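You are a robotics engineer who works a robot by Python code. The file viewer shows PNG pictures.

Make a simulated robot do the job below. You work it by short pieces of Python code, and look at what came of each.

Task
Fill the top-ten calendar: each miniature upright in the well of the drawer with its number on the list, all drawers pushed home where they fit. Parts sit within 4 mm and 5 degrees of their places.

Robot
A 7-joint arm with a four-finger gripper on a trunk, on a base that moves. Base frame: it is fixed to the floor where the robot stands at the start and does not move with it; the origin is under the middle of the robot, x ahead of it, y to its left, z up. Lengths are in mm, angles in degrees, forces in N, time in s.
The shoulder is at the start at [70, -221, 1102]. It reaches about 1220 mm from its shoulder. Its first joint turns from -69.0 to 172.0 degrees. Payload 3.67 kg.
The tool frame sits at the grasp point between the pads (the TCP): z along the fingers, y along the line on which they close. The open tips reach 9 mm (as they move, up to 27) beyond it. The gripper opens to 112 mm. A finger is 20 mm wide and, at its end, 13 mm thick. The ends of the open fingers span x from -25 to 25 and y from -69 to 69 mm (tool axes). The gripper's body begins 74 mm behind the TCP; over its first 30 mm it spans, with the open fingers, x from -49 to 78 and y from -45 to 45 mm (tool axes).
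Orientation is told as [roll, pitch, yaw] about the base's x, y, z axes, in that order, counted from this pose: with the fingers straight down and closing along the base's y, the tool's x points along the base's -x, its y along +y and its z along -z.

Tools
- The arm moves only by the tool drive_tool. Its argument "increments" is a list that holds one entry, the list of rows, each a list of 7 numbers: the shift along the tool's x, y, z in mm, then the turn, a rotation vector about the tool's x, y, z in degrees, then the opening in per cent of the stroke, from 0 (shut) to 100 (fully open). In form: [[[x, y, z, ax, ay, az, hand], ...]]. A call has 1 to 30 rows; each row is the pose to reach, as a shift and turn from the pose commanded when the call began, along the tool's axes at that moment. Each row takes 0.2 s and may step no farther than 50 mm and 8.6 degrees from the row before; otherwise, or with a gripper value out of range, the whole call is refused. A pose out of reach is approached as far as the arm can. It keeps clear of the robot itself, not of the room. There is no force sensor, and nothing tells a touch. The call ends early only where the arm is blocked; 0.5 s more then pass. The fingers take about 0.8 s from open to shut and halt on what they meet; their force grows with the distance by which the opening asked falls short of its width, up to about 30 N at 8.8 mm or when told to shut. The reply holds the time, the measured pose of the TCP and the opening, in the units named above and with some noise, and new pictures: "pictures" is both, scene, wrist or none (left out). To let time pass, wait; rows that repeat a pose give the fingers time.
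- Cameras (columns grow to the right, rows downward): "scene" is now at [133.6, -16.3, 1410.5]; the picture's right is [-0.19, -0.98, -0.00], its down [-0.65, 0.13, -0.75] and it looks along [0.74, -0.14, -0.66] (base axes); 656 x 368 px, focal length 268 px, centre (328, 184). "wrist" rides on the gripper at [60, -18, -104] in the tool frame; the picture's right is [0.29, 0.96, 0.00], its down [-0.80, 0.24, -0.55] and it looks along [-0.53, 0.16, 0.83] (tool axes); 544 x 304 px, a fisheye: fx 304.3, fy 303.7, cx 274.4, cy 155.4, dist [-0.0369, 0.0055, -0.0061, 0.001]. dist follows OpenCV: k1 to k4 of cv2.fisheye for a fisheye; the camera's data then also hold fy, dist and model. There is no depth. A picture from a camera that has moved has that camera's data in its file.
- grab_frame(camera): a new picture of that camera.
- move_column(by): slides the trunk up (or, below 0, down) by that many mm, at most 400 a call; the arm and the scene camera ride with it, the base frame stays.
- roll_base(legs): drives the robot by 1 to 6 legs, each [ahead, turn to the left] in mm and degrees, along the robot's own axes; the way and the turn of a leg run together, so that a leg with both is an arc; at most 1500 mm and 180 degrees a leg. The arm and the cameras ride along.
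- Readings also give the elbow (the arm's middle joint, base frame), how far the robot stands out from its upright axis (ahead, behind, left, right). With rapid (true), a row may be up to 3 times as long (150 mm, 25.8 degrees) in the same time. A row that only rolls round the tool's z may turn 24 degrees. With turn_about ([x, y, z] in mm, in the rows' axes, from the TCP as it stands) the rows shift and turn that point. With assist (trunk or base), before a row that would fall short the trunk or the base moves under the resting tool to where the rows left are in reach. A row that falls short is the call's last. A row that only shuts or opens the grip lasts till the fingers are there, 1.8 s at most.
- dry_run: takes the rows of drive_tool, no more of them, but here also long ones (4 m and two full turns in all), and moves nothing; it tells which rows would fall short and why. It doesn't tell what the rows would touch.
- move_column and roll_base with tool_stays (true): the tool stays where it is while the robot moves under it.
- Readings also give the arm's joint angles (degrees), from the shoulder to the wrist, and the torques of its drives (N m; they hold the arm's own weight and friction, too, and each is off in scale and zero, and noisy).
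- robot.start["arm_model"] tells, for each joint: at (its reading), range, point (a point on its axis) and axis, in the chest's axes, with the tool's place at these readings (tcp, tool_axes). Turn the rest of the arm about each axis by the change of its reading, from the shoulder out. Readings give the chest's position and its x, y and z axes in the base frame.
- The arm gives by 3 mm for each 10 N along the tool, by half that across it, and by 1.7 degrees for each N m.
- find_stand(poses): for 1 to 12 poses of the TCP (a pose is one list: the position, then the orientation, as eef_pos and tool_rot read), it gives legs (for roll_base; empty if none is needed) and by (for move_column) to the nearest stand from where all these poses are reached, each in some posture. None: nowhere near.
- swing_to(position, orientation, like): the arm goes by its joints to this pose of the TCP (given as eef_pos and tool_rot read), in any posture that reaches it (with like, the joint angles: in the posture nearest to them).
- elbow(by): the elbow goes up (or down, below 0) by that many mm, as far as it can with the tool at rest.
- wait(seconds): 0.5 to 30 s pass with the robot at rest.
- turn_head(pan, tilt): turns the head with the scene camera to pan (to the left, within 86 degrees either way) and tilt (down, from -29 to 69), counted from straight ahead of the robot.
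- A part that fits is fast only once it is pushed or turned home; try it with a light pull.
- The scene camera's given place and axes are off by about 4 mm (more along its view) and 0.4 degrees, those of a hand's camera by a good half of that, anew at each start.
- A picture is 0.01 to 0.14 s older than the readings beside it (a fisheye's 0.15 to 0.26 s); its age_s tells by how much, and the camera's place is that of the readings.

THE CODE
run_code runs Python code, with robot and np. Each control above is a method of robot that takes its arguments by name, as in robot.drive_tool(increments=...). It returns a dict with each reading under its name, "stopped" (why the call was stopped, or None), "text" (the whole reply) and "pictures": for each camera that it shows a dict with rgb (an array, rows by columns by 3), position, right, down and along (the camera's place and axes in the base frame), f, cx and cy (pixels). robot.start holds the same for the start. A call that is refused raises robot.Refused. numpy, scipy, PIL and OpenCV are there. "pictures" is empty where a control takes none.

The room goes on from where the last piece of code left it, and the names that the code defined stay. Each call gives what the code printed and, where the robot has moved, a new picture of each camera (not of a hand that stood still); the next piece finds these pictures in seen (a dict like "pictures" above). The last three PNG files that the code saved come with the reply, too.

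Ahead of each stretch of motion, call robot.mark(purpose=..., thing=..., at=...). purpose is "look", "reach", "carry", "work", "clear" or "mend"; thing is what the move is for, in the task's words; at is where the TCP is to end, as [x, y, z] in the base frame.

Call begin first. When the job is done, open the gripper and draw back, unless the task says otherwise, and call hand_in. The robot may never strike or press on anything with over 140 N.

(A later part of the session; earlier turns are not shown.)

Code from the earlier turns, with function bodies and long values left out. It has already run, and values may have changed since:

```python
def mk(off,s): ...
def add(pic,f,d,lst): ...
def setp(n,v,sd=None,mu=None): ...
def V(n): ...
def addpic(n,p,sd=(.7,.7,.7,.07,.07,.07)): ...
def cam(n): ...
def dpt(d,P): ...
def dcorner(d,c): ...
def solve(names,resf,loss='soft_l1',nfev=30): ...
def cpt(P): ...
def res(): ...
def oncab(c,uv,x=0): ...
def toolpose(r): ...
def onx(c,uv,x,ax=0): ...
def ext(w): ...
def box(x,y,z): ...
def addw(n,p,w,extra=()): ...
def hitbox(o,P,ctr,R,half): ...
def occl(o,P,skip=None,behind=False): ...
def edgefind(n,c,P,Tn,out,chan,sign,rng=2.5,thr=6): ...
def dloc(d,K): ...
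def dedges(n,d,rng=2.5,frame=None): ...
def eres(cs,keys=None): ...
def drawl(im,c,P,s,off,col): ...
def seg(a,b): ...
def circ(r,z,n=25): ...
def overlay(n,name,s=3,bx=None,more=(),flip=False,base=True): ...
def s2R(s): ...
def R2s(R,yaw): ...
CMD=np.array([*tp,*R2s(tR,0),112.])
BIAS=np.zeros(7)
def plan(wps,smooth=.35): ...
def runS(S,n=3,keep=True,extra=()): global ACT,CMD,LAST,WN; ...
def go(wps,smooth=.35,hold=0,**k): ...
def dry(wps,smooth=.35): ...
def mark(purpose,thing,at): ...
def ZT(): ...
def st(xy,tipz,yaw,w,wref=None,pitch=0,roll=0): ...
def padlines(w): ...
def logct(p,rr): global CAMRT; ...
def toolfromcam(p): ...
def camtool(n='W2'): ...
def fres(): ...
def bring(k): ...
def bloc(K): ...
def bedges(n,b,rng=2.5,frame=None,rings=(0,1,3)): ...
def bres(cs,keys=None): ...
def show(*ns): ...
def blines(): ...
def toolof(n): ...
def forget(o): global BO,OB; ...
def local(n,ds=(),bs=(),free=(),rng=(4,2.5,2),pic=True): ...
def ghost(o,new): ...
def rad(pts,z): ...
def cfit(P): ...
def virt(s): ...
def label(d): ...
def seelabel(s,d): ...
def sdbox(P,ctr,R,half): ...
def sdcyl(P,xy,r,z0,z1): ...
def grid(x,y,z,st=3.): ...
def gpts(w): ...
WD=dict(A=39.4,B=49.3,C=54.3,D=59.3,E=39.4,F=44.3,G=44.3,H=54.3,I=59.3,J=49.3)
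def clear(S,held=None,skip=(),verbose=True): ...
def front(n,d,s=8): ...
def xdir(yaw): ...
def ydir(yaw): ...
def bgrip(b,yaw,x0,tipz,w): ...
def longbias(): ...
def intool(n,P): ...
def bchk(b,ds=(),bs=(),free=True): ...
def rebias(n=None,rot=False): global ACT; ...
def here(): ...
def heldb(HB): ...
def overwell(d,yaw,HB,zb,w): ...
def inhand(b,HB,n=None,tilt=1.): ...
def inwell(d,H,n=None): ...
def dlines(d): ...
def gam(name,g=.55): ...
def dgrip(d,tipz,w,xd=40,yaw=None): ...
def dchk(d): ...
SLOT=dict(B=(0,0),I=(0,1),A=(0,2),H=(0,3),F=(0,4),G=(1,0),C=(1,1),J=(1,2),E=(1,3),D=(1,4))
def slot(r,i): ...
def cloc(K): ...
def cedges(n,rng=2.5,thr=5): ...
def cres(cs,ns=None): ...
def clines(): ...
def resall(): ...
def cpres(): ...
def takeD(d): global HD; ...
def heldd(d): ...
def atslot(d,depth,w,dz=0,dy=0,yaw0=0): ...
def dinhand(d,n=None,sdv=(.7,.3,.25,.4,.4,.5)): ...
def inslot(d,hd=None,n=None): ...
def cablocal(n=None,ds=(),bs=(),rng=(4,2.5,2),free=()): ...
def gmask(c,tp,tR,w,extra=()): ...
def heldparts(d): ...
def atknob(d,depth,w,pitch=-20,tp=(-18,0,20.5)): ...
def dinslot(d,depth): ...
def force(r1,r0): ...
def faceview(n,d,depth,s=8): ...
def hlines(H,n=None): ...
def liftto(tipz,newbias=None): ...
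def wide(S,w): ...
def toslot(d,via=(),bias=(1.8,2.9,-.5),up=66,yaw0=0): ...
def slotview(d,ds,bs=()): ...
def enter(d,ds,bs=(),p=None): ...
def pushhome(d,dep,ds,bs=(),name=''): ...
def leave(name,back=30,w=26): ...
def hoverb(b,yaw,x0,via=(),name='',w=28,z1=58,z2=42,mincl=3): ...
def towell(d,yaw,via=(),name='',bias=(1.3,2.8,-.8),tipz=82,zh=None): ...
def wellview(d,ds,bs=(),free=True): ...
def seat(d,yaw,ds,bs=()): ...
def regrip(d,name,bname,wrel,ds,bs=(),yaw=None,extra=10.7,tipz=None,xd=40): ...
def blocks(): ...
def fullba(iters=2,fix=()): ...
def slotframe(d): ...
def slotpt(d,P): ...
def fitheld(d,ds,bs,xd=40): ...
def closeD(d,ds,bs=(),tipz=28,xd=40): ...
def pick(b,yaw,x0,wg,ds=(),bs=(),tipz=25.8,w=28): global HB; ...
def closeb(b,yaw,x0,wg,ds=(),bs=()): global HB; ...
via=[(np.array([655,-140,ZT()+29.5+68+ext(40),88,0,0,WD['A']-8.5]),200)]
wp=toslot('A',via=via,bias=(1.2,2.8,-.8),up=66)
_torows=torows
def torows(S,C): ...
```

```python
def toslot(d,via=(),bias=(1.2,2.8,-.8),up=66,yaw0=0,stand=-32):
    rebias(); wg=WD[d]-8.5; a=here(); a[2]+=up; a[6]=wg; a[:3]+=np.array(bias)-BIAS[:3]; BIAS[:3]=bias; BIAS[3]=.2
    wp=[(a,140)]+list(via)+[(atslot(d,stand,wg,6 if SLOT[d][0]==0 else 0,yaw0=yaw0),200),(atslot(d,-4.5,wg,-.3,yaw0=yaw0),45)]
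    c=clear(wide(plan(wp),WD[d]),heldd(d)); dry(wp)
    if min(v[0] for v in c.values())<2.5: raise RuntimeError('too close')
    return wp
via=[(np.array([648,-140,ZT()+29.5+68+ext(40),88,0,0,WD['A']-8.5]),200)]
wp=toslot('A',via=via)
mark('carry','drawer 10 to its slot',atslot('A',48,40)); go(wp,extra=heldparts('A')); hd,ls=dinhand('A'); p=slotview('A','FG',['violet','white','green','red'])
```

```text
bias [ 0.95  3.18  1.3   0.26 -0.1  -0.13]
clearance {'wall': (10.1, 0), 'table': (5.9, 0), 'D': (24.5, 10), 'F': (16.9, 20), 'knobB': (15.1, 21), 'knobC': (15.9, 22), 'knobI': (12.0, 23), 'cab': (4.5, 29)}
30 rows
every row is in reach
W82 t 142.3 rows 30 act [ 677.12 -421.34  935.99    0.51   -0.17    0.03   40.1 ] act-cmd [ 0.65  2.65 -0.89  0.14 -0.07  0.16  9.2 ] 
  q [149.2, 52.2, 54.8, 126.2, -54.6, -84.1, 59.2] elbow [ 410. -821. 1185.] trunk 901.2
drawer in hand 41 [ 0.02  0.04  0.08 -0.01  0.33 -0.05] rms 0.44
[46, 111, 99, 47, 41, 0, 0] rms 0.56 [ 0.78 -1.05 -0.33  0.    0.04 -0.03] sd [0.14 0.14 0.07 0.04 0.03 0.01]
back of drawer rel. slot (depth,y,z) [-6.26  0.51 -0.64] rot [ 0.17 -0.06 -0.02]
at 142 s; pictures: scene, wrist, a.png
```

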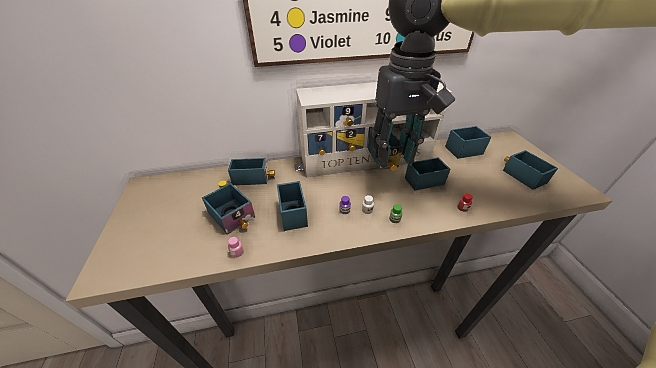

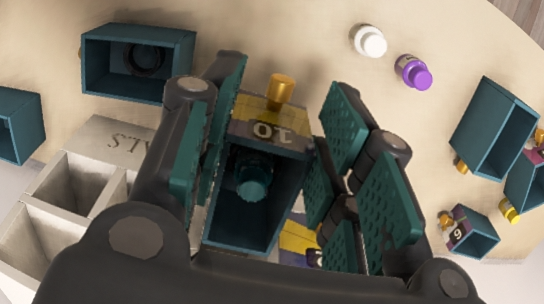

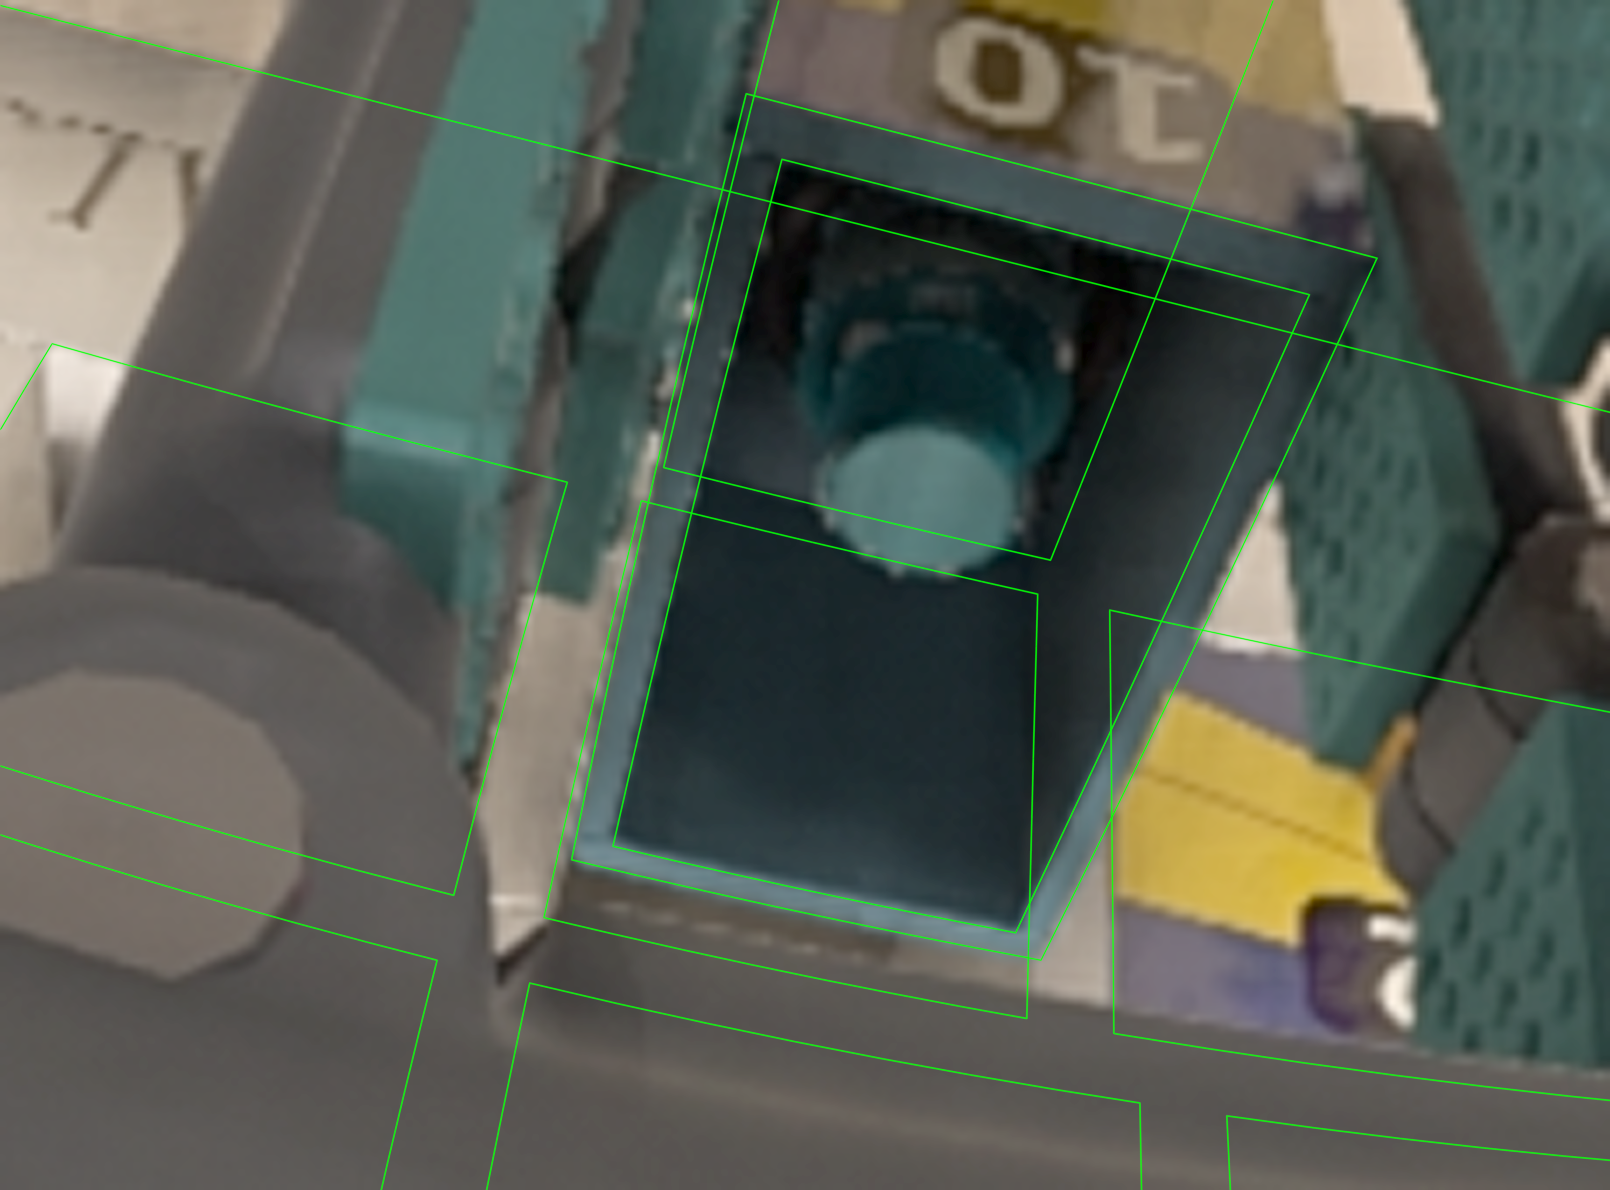

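```python
def inschk(d):
    lim=37+(-HD[0][0]-25)-3.5
    c=clear(atslot(d,lim,WD[d]+8)-BIAS); assert min(v[0] for v in c.values())>1.2
inschk('A'); p=enter('A','FG',['violet','white'])
```

```text
clearance {'cab': (1.4, 0), 'knobI': (18.1, 0), 'knobC': (13.5, 0)}
back of drawer rel. slot (depth,y,z) [-6.26  0.51 -0.64] rot [ 0.17 -0.06 -0.02]
bias [-0.62  3.15 -1.21  0.18 -0.06  0.17]
W83 t 143.3 rows 3 act [ 681.18 -420.87  936.92    0.6    -0.28    0.08   40.1 ] act-cmd [ 0.59  3.41 -0.39  0.22 -0.18  0.21  9.2 ] 
  q [149.1, 52.0, 54.7, 125.6, -54.7, -84.1, 58.9] elbow [ 410. -820. 1185.] trunk 901.2
[47, 97, 97, 47, 40] rms 0.52 [-0.6  -0.6  -0.13  0.01 -0.03 -0.06] sd [0.14 0.14 0.07 0.04 0.03 0.01]
back of drawer rel. slot (depth,y,z) [-1.17 -0.26  0.57] rot [ 0.15 -0.19  0.07]
bias [ 0.23  2.6  -0.63  0.25 -0.19  0.15]
W84 t 144.5 rows 4 act [ 690.54 -420.43  936.      0.58   -0.44    0.08   40.1 ] act-cmd [ 0.59  3.29 -0.71  0.27 -0.34  0.21  9.2 ] 
  q [148.6, 51.3, 54.5, 124.6, -55.0, -83.7, 58.3] elbow [ 416. -814. 1186.] trunk 901.2
[50, 98, 110, 46, 38] rms 0.57 [ 0.03 -0.16  0.63  0.03 -0.09 -0.06] sd [0.13 0.13 0.07 0.04 0.03 0.01]
back of drawer rel. slot (depth,y,z) [ 8.91  0.69 -0.56] rot [ 0.1  -0.34  0.01]
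force [ 0.1 -0.3 -1.8]
bias [ 0.8   3.17 -1.35  0.27 -0.34  0.1 ]
W85 t 146.1 rows 6 act [ 731.32 -421.32  935.68    0.7    -0.36    0.02   40.1 ] act-cmd [ 0.5   2.74 -1.55  0.4  -0.26  0.15  9.2 ] 
  q [145.9, 48.9, 54.4, 119.6, -55.8, -83.5, 55.6] elbow [ 436. -804. 1189.] trunk 902.6
[90, 70, 43, 25, 0] rms 0.5 [ 0.37  0.77 -0.15  0.05 -0.06  0.08] sd [0.13 0.1  0.09 0.04 0.03 0.02]
back of drawer rel. slot (depth,y,z) [49.73  0.13  0.1 ] rot [ 0.13 -0.21  0.04]
force [-0.6 -0.2  3.7]
at 146 s; pictures: scene, wrist, a.png
```

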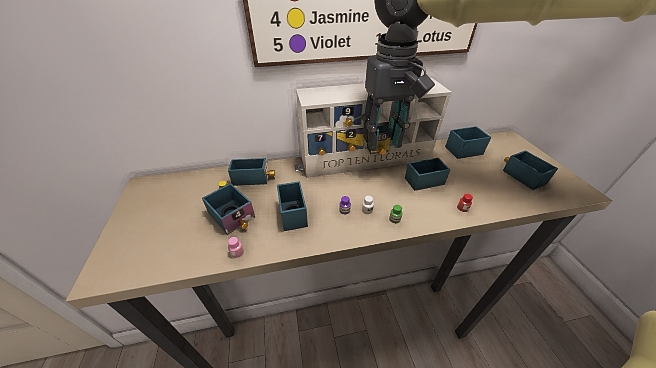

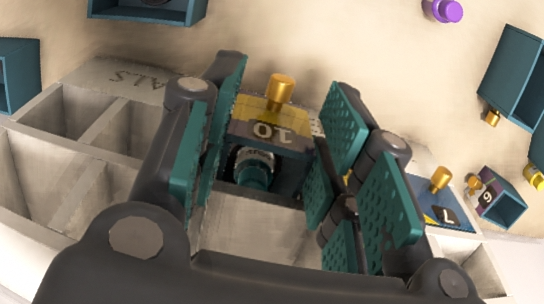

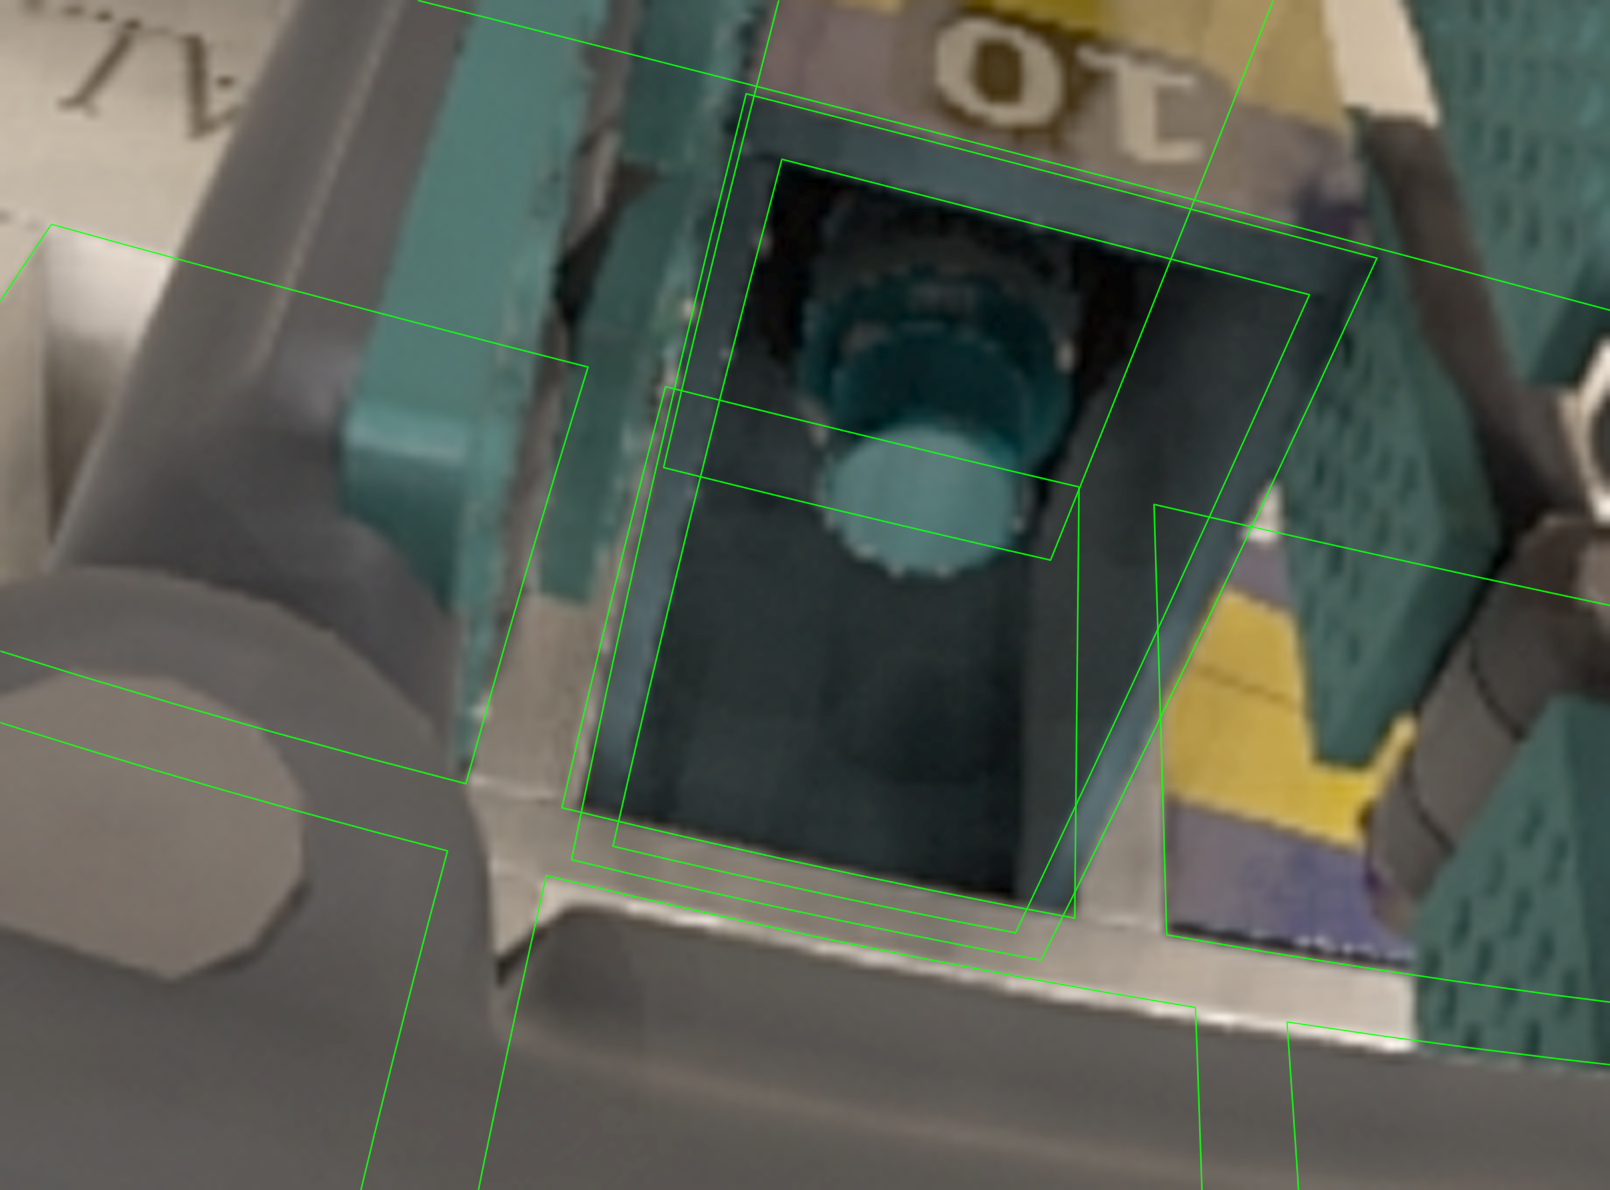

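```python
pushhome('A',p[0]+.2,'FG',name='10')
```

```text
bias [ 0.87  3.12 -1.05  0.31 -0.21  0.13]
W86 t 146.7 rows 1 act [ 731.53 -421.64  935.59    0.69   -0.35    0.05   47.4 ] act-cmd [ 0.7   2.43 -1.65  0.19 -0.25  0.18  0.  ] 
  q [145.9, 49.0, 54.4, 119.6, -55.8, -83.5, 55.5] elbow [ 436. -804. 1189.] trunk 902.6
clearance {'cab': (6.2, 0), 'knobI': (15.7, 1), 'knobC': (13.5, 0)}
clearance {'cab': (2.9, 0)}
W87 t 148.8 rows 6 act [ 700.71 -421.16  906.84    0.52  -20.      0.18   25.3 ] act-cmd [ 1.85  3.   -1.18  0.3   0.    0.18  0.3 ] 
  q [151.0, 55.5, 52.4, 134.8, -75.2, -72.7, 68.0] elbow [ 388. -842. 1169.] trunk 900.7
[69, 42, 76] rms 0.48 [ 0.07 -1.22 -0.4   0.03 -0.02  0.04] sd [0.12 0.12 0.08 0.04 0.03 0.02]
knob in tool [-18.37   0.35  19.66]
knob colour [121.25  79.47  20.84]
bias [ 0.82  2.64 -1.96  0.26  0.03  0.19]
W88 t 151.2 rows 8 act [ 727.97 -420.76  906.93    0.53  -19.41    0.29   12.9 ] act-cmd [-2.46  3.16 -1.09  0.31  0.59  0.29 10.9 ] 
  q [148.4, 53.8, 52.8, 131.3, -75.4, -72.2, 66.1] elbow [ 408. -832. 1172.] trunk 901.6
[74, 12, 35] rms 0.6 [ 0.52 -0.83 -0.9   0.04 -0.02 -0.07] sd [0.13 0.12 0.1  0.04 0.04 0.03]
press [10.6 -2.3  5.9]
W89 t 151.8 rows 2 act [ 726.81 -422.99  907.      0.63  -19.62    0.08   12.9 ] act-cmd [ 1.1   0.97 -1.02  0.41  0.38  0.08 10.9 ] 
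  q [148.7, 54.1, 52.7, 131.6, -75.7, -72.1, 66.3] elbow [ 403. -835. 1172.] trunk 901.7
[75, 12, 33] rms 0.56 [ 1.57  0.51  0.81 -0.03  0.1   0.05] sd [0.13 0.12 0.1  0.05 0.04 0.03]
pull [-1.4 -0.9  3.7]
at 152 s; pictures: scene, wrist, b.png, a.png
```

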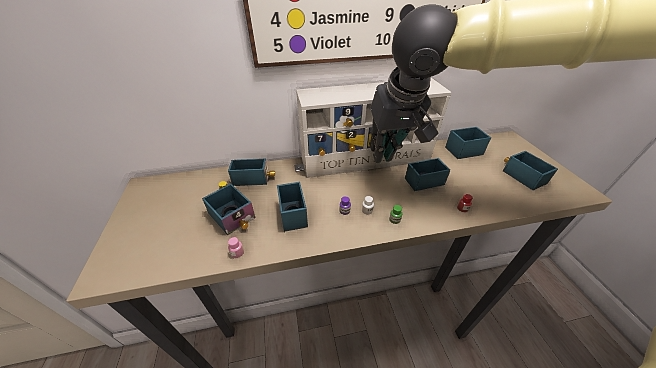

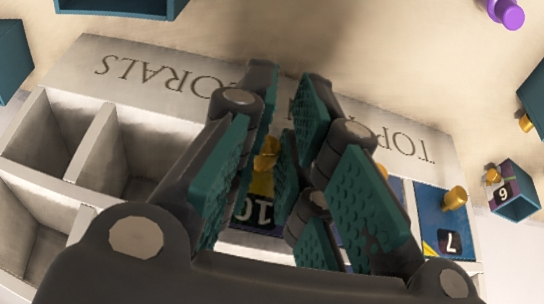

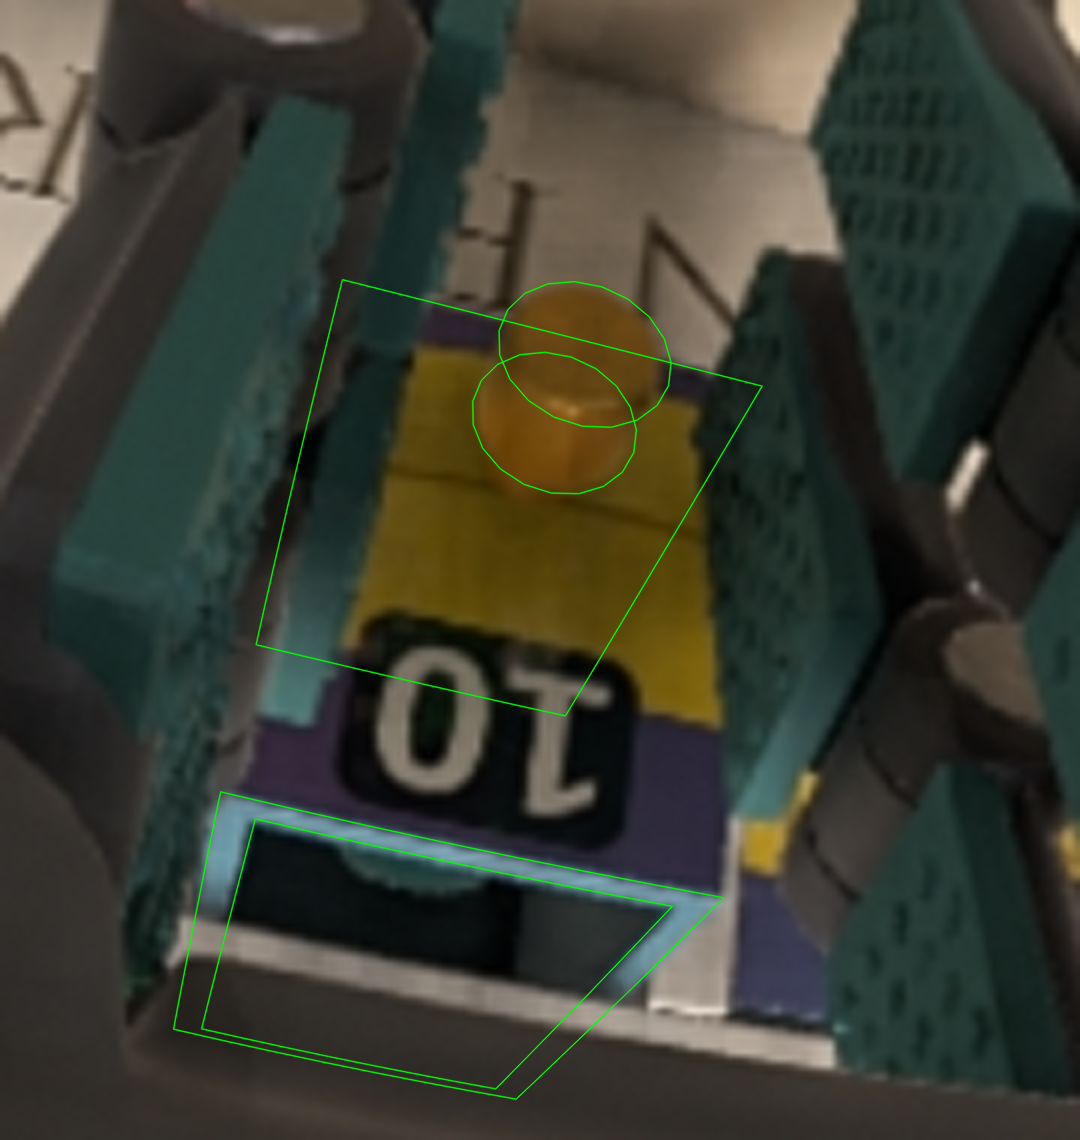

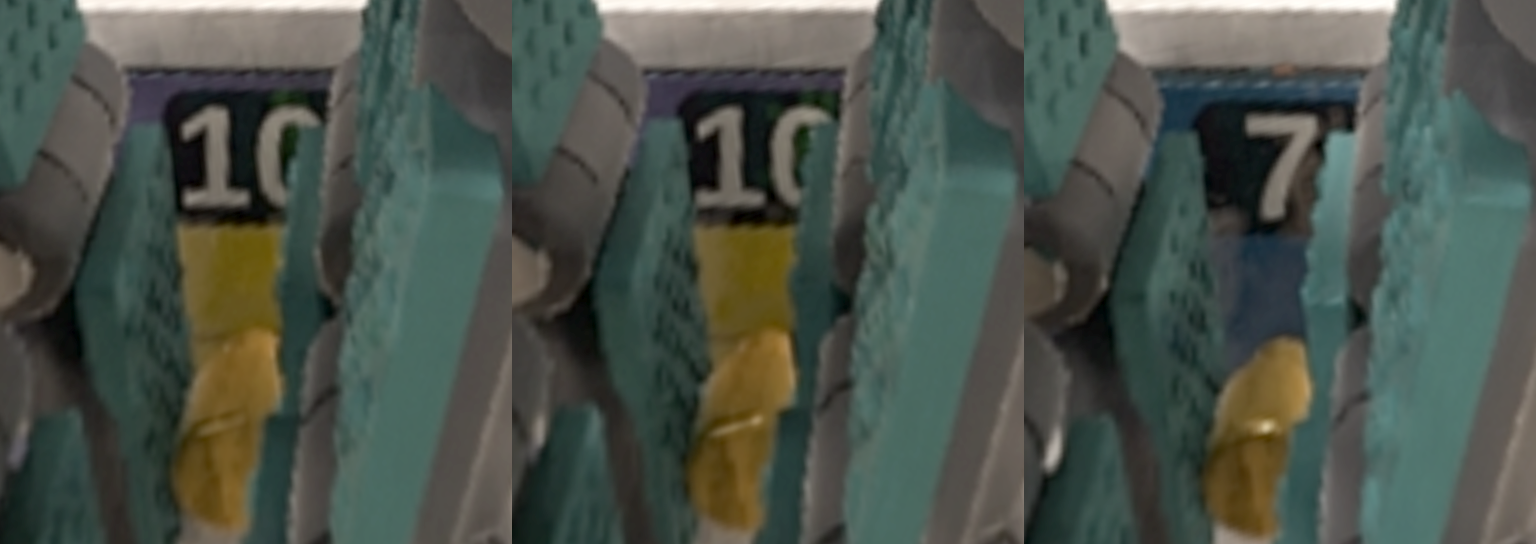

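```python
b=leave('10')
hoverb('violet',0,0,via=[(b,100)],name='Violet miniature, no. 5')
bchk('violet',ds='FDE',bs=['white','green']); overlay(WN,'b.png',3)
```

```text
bias [ 1.56  2.95 -1.23  0.43  0.38  0.19]
W90 t 152.4 rows 1 act [ 727.42 -420.85  907.96    0.63  -19.75    0.24   26.1 ] act-cmd [ 1.71  3.11 -0.06  0.41  0.25  0.24  0.1 ] 
  q [148.8, 54.1, 52.7, 131.6, -75.5, -72.1, 66.2] elbow [ 406. -833. 1174.] trunk 901.7
clearance {'cab': (5.9, 0), 'knobA': (5.5, 0), 'knobI': (21.6, 1), 'violet': (11.9, 7), 'white': (13.1, 7)}
clearance {'violet': (6.1, 0), 'white': (7.5, 0)}
8 rows
every row is in reach
W91 t 154.4 rows 8 act [ 644.38 -323.58  887.78   -0.05    0.1    -0.05   27.2 ] act-cmd [ 2.33  2.14 -1.38  0.05  0.1  -0.05 -0.8 ] 
  q [145.0, 42.3, 58.2, 131.4, -54.0, -74.0, 71.2] elbow [ 465. -753. 1221.] trunk 901.6
[[71, 87, 0, 29, 14, 9]] rms 0.54 {'pW91': array([-0.21, -0.09, -1.46, -0.01, -0.01, -0.04]), 'bviolet': array([ 643.25, -322.77])}
violet moved [0. 0.] cap top in tool [ 0.34  1.32 36.16] tips z 43.03045416201019
at 154 s; pictures: scene, wrist, b.png
```

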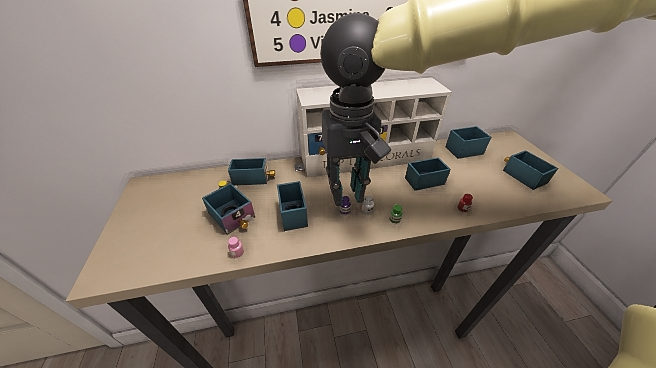

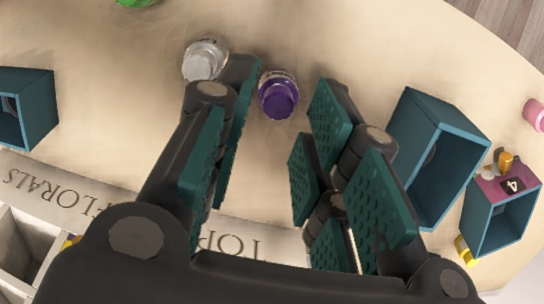

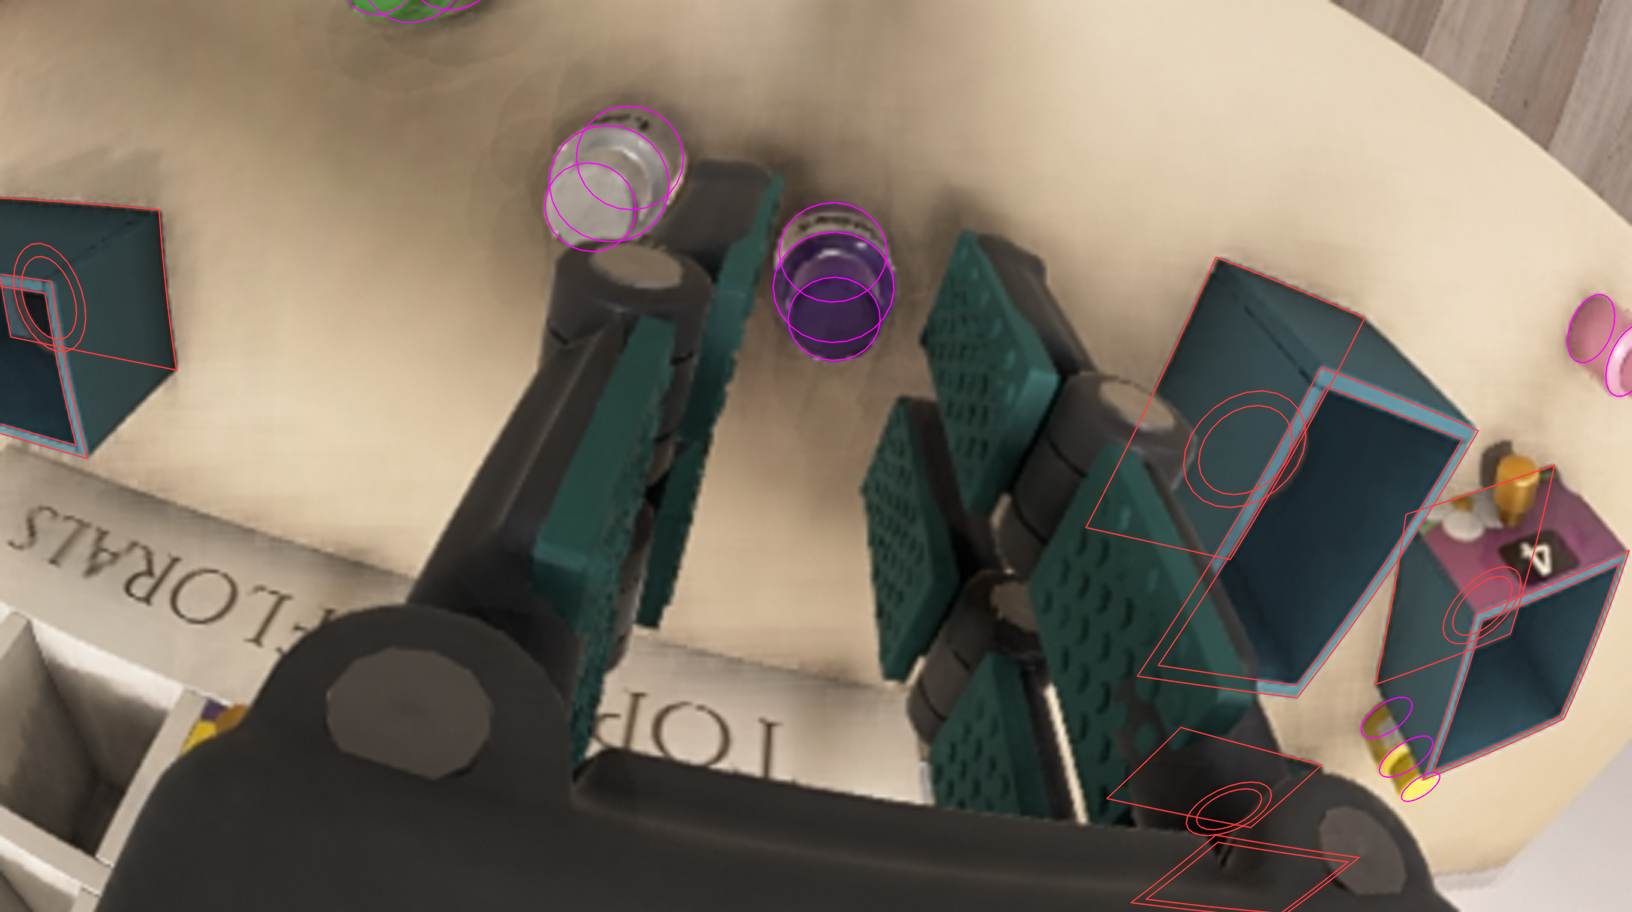

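```python
pick('violet',0,0,3,ds='FD',bs=['white'])
```

```text
bias [ 1.59  1.68 -0.2   0.08  0.08 -0.07]
W92 t 155.6 rows 4 act [ 642.6  -322.72  870.38    0.      0.13    0.06   27.2 ] act-cmd [ 0.94  1.73 -1.55  0.1   0.13  0.06 -0.8 ] 
  q [144.2, 41.7, 57.1, 132.5, -55.4, -72.1, 72.2] elbow [ 471. -753. 1220.] trunk 901.6
[[65, 72, 32, 27]] rms 0.54 {'pW92': array([ 1.42,  1.37,  0.19,  0.02, -0.05, -0.07]), 'bviolet': array([ 643.25, -322.77])}
violet moved [ 0. -0.] cap top in tool [ 0.1  -1.66 18.16] tips z 25.029720643917926
bias [ 1.72  3.35 -0.97  0.13  0.13 -0.02]
W93 t 156.3 rows 2 act [ 642.35 -320.86  870.6    -0.04    0.13    0.1    11.1 ] act-cmd [ 0.69  3.59 -1.33  0.06  0.13  0.1   8.1 ] 
  q [144.2, 41.6, 57.1, 132.4, -55.4, -72.0, 72.2] elbow [ 470. -753. 1221.] trunk 901.6
[[69, 71, 38]] rms 0.87 {'pW93': array([-0.19,  0.76,  0.25,  0.03, -0.11, -0.06])}
HB [ 0.3   0.2  51.35]
at 156 s; pictures: scene, wrist, b.png, a.png
```

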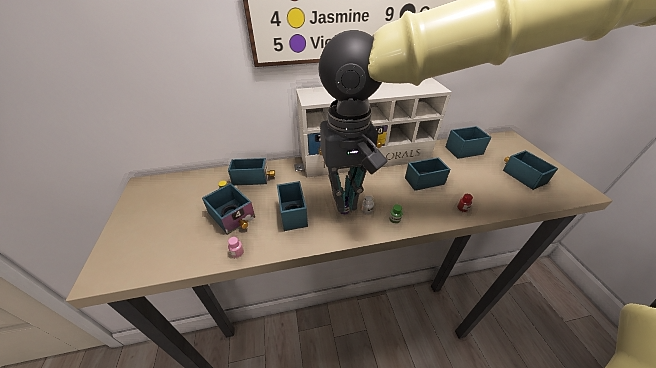

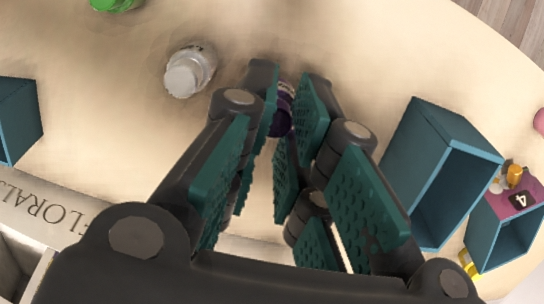

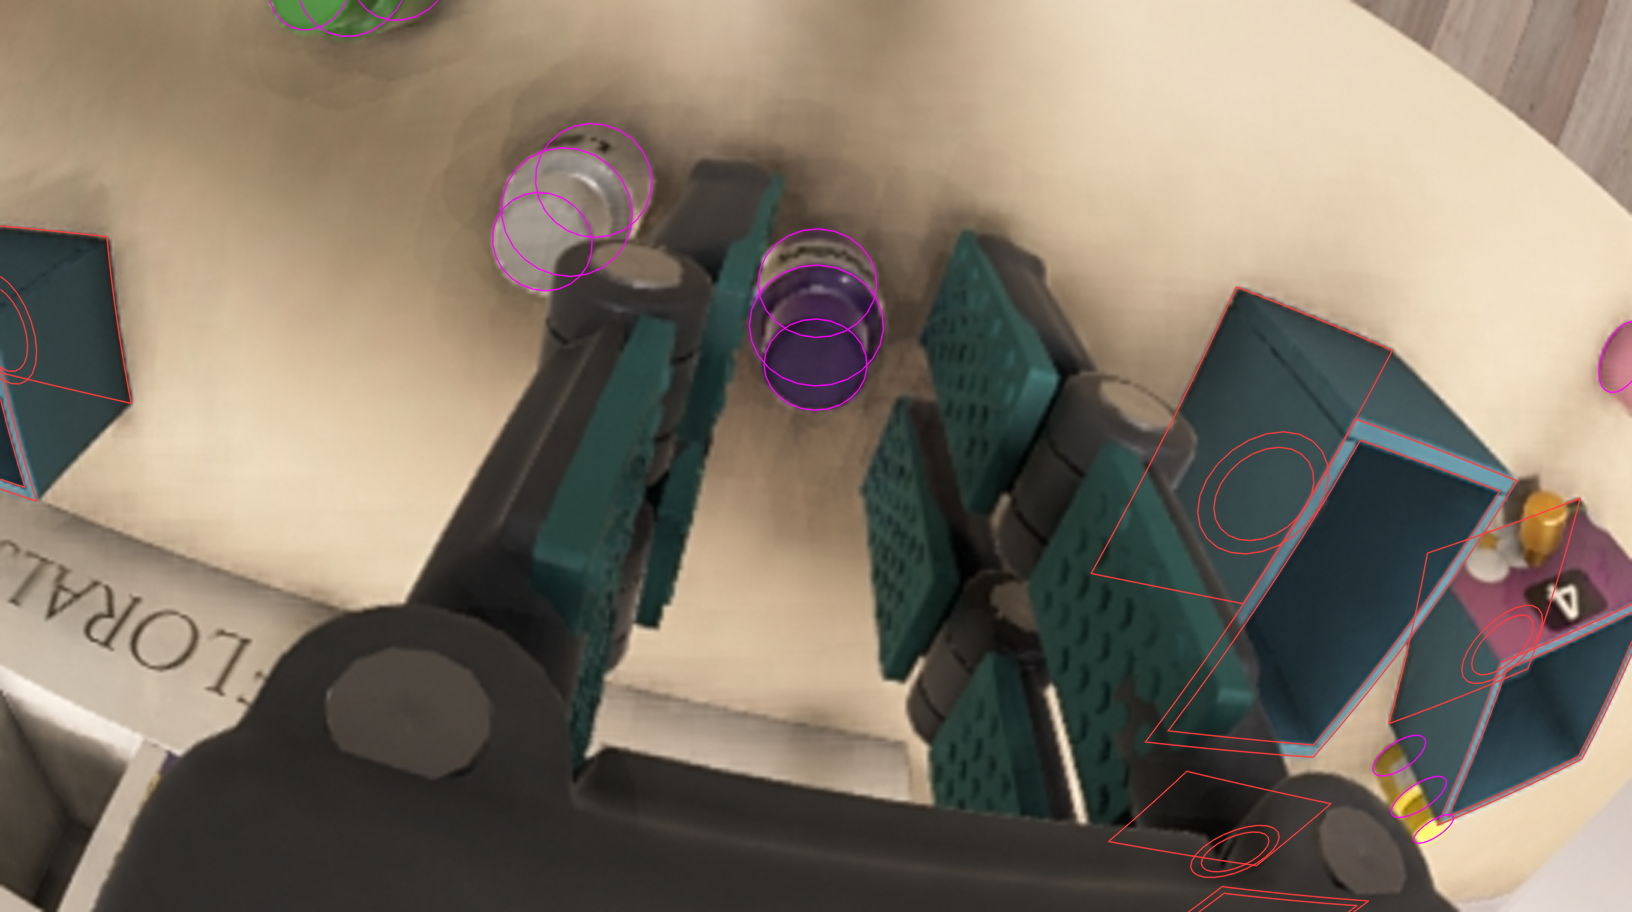

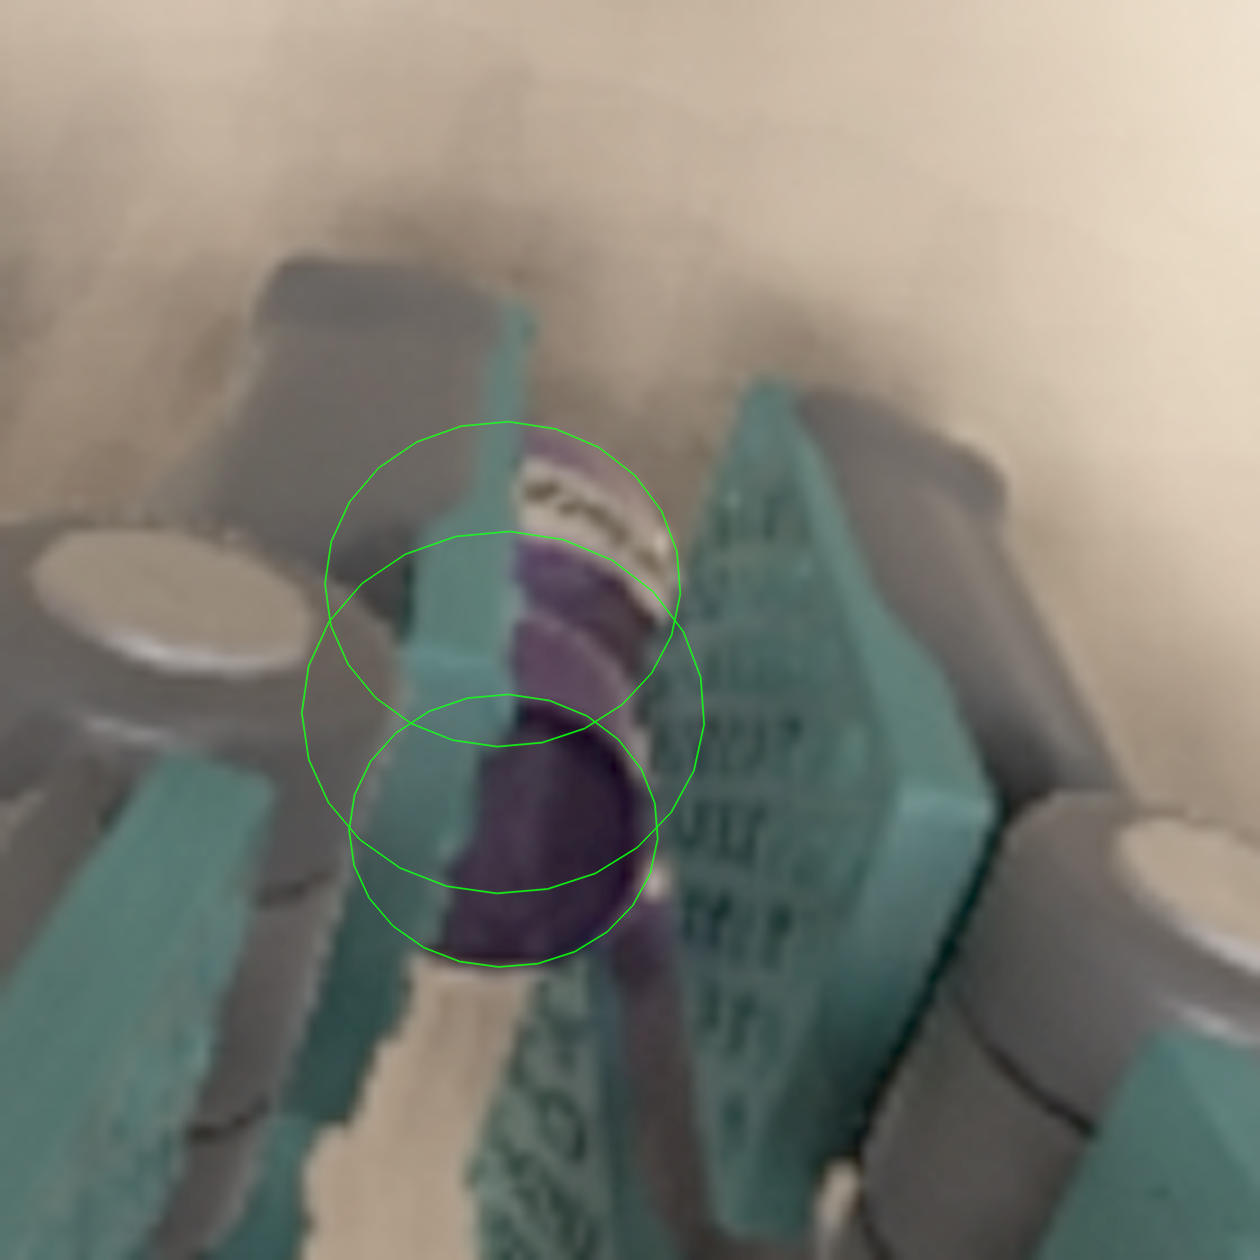

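```python
via=[(st([690,-610],88,72,3,15),230)]
towell('H',92.8,via=via,name='Violet miniature to the well of drawer 5',bias=(1.0,2.8,-.8),tipz=84,zh=28)
wellview('H','G',free=False); overlay(WN,'b.png',3)
```

```text
bias [ 1.5   3.39 -1.16  0.04  0.12 -0.02]
clearance {'white': (18.9, 0), 'table': (9.2, 0), 'G': (19.3, 6), 'cab': (16.9, 10), 'H': (5.7, 16), 'pic': (10.1, 17), 'wall': (17.7, 15)}
clearance {'H': (1.3, 0), 'wall': (17.7, 0), 'pic': (12.3, 0)}
18 rows
every row is in reach
W94 t 160.2 rows 18 act [ 783.18 -673.66  900.     92.65   -0.35    0.09   11.1 ] act-cmd [ 1.02  2.19  0.33 -0.05 -0.35  0.09  8.1 ] 
  q [135.6, 70.3, 60.1, 107.5, -72.0, -98.6, -59.2] elbow [ 372. -905. 1038.] trunk 903.0
[[18, 0]] rms 0.55 {'pW94': array([-1.03, -0.47, -0.29,  0.02, -0.03, -0.02])}
bottle bottom rel. well [ 0.55  1.17 29.09] yaw [179.81  -0.34   0.05]
at 160 s; pictures: scene, wrist, a.png, b.png
```

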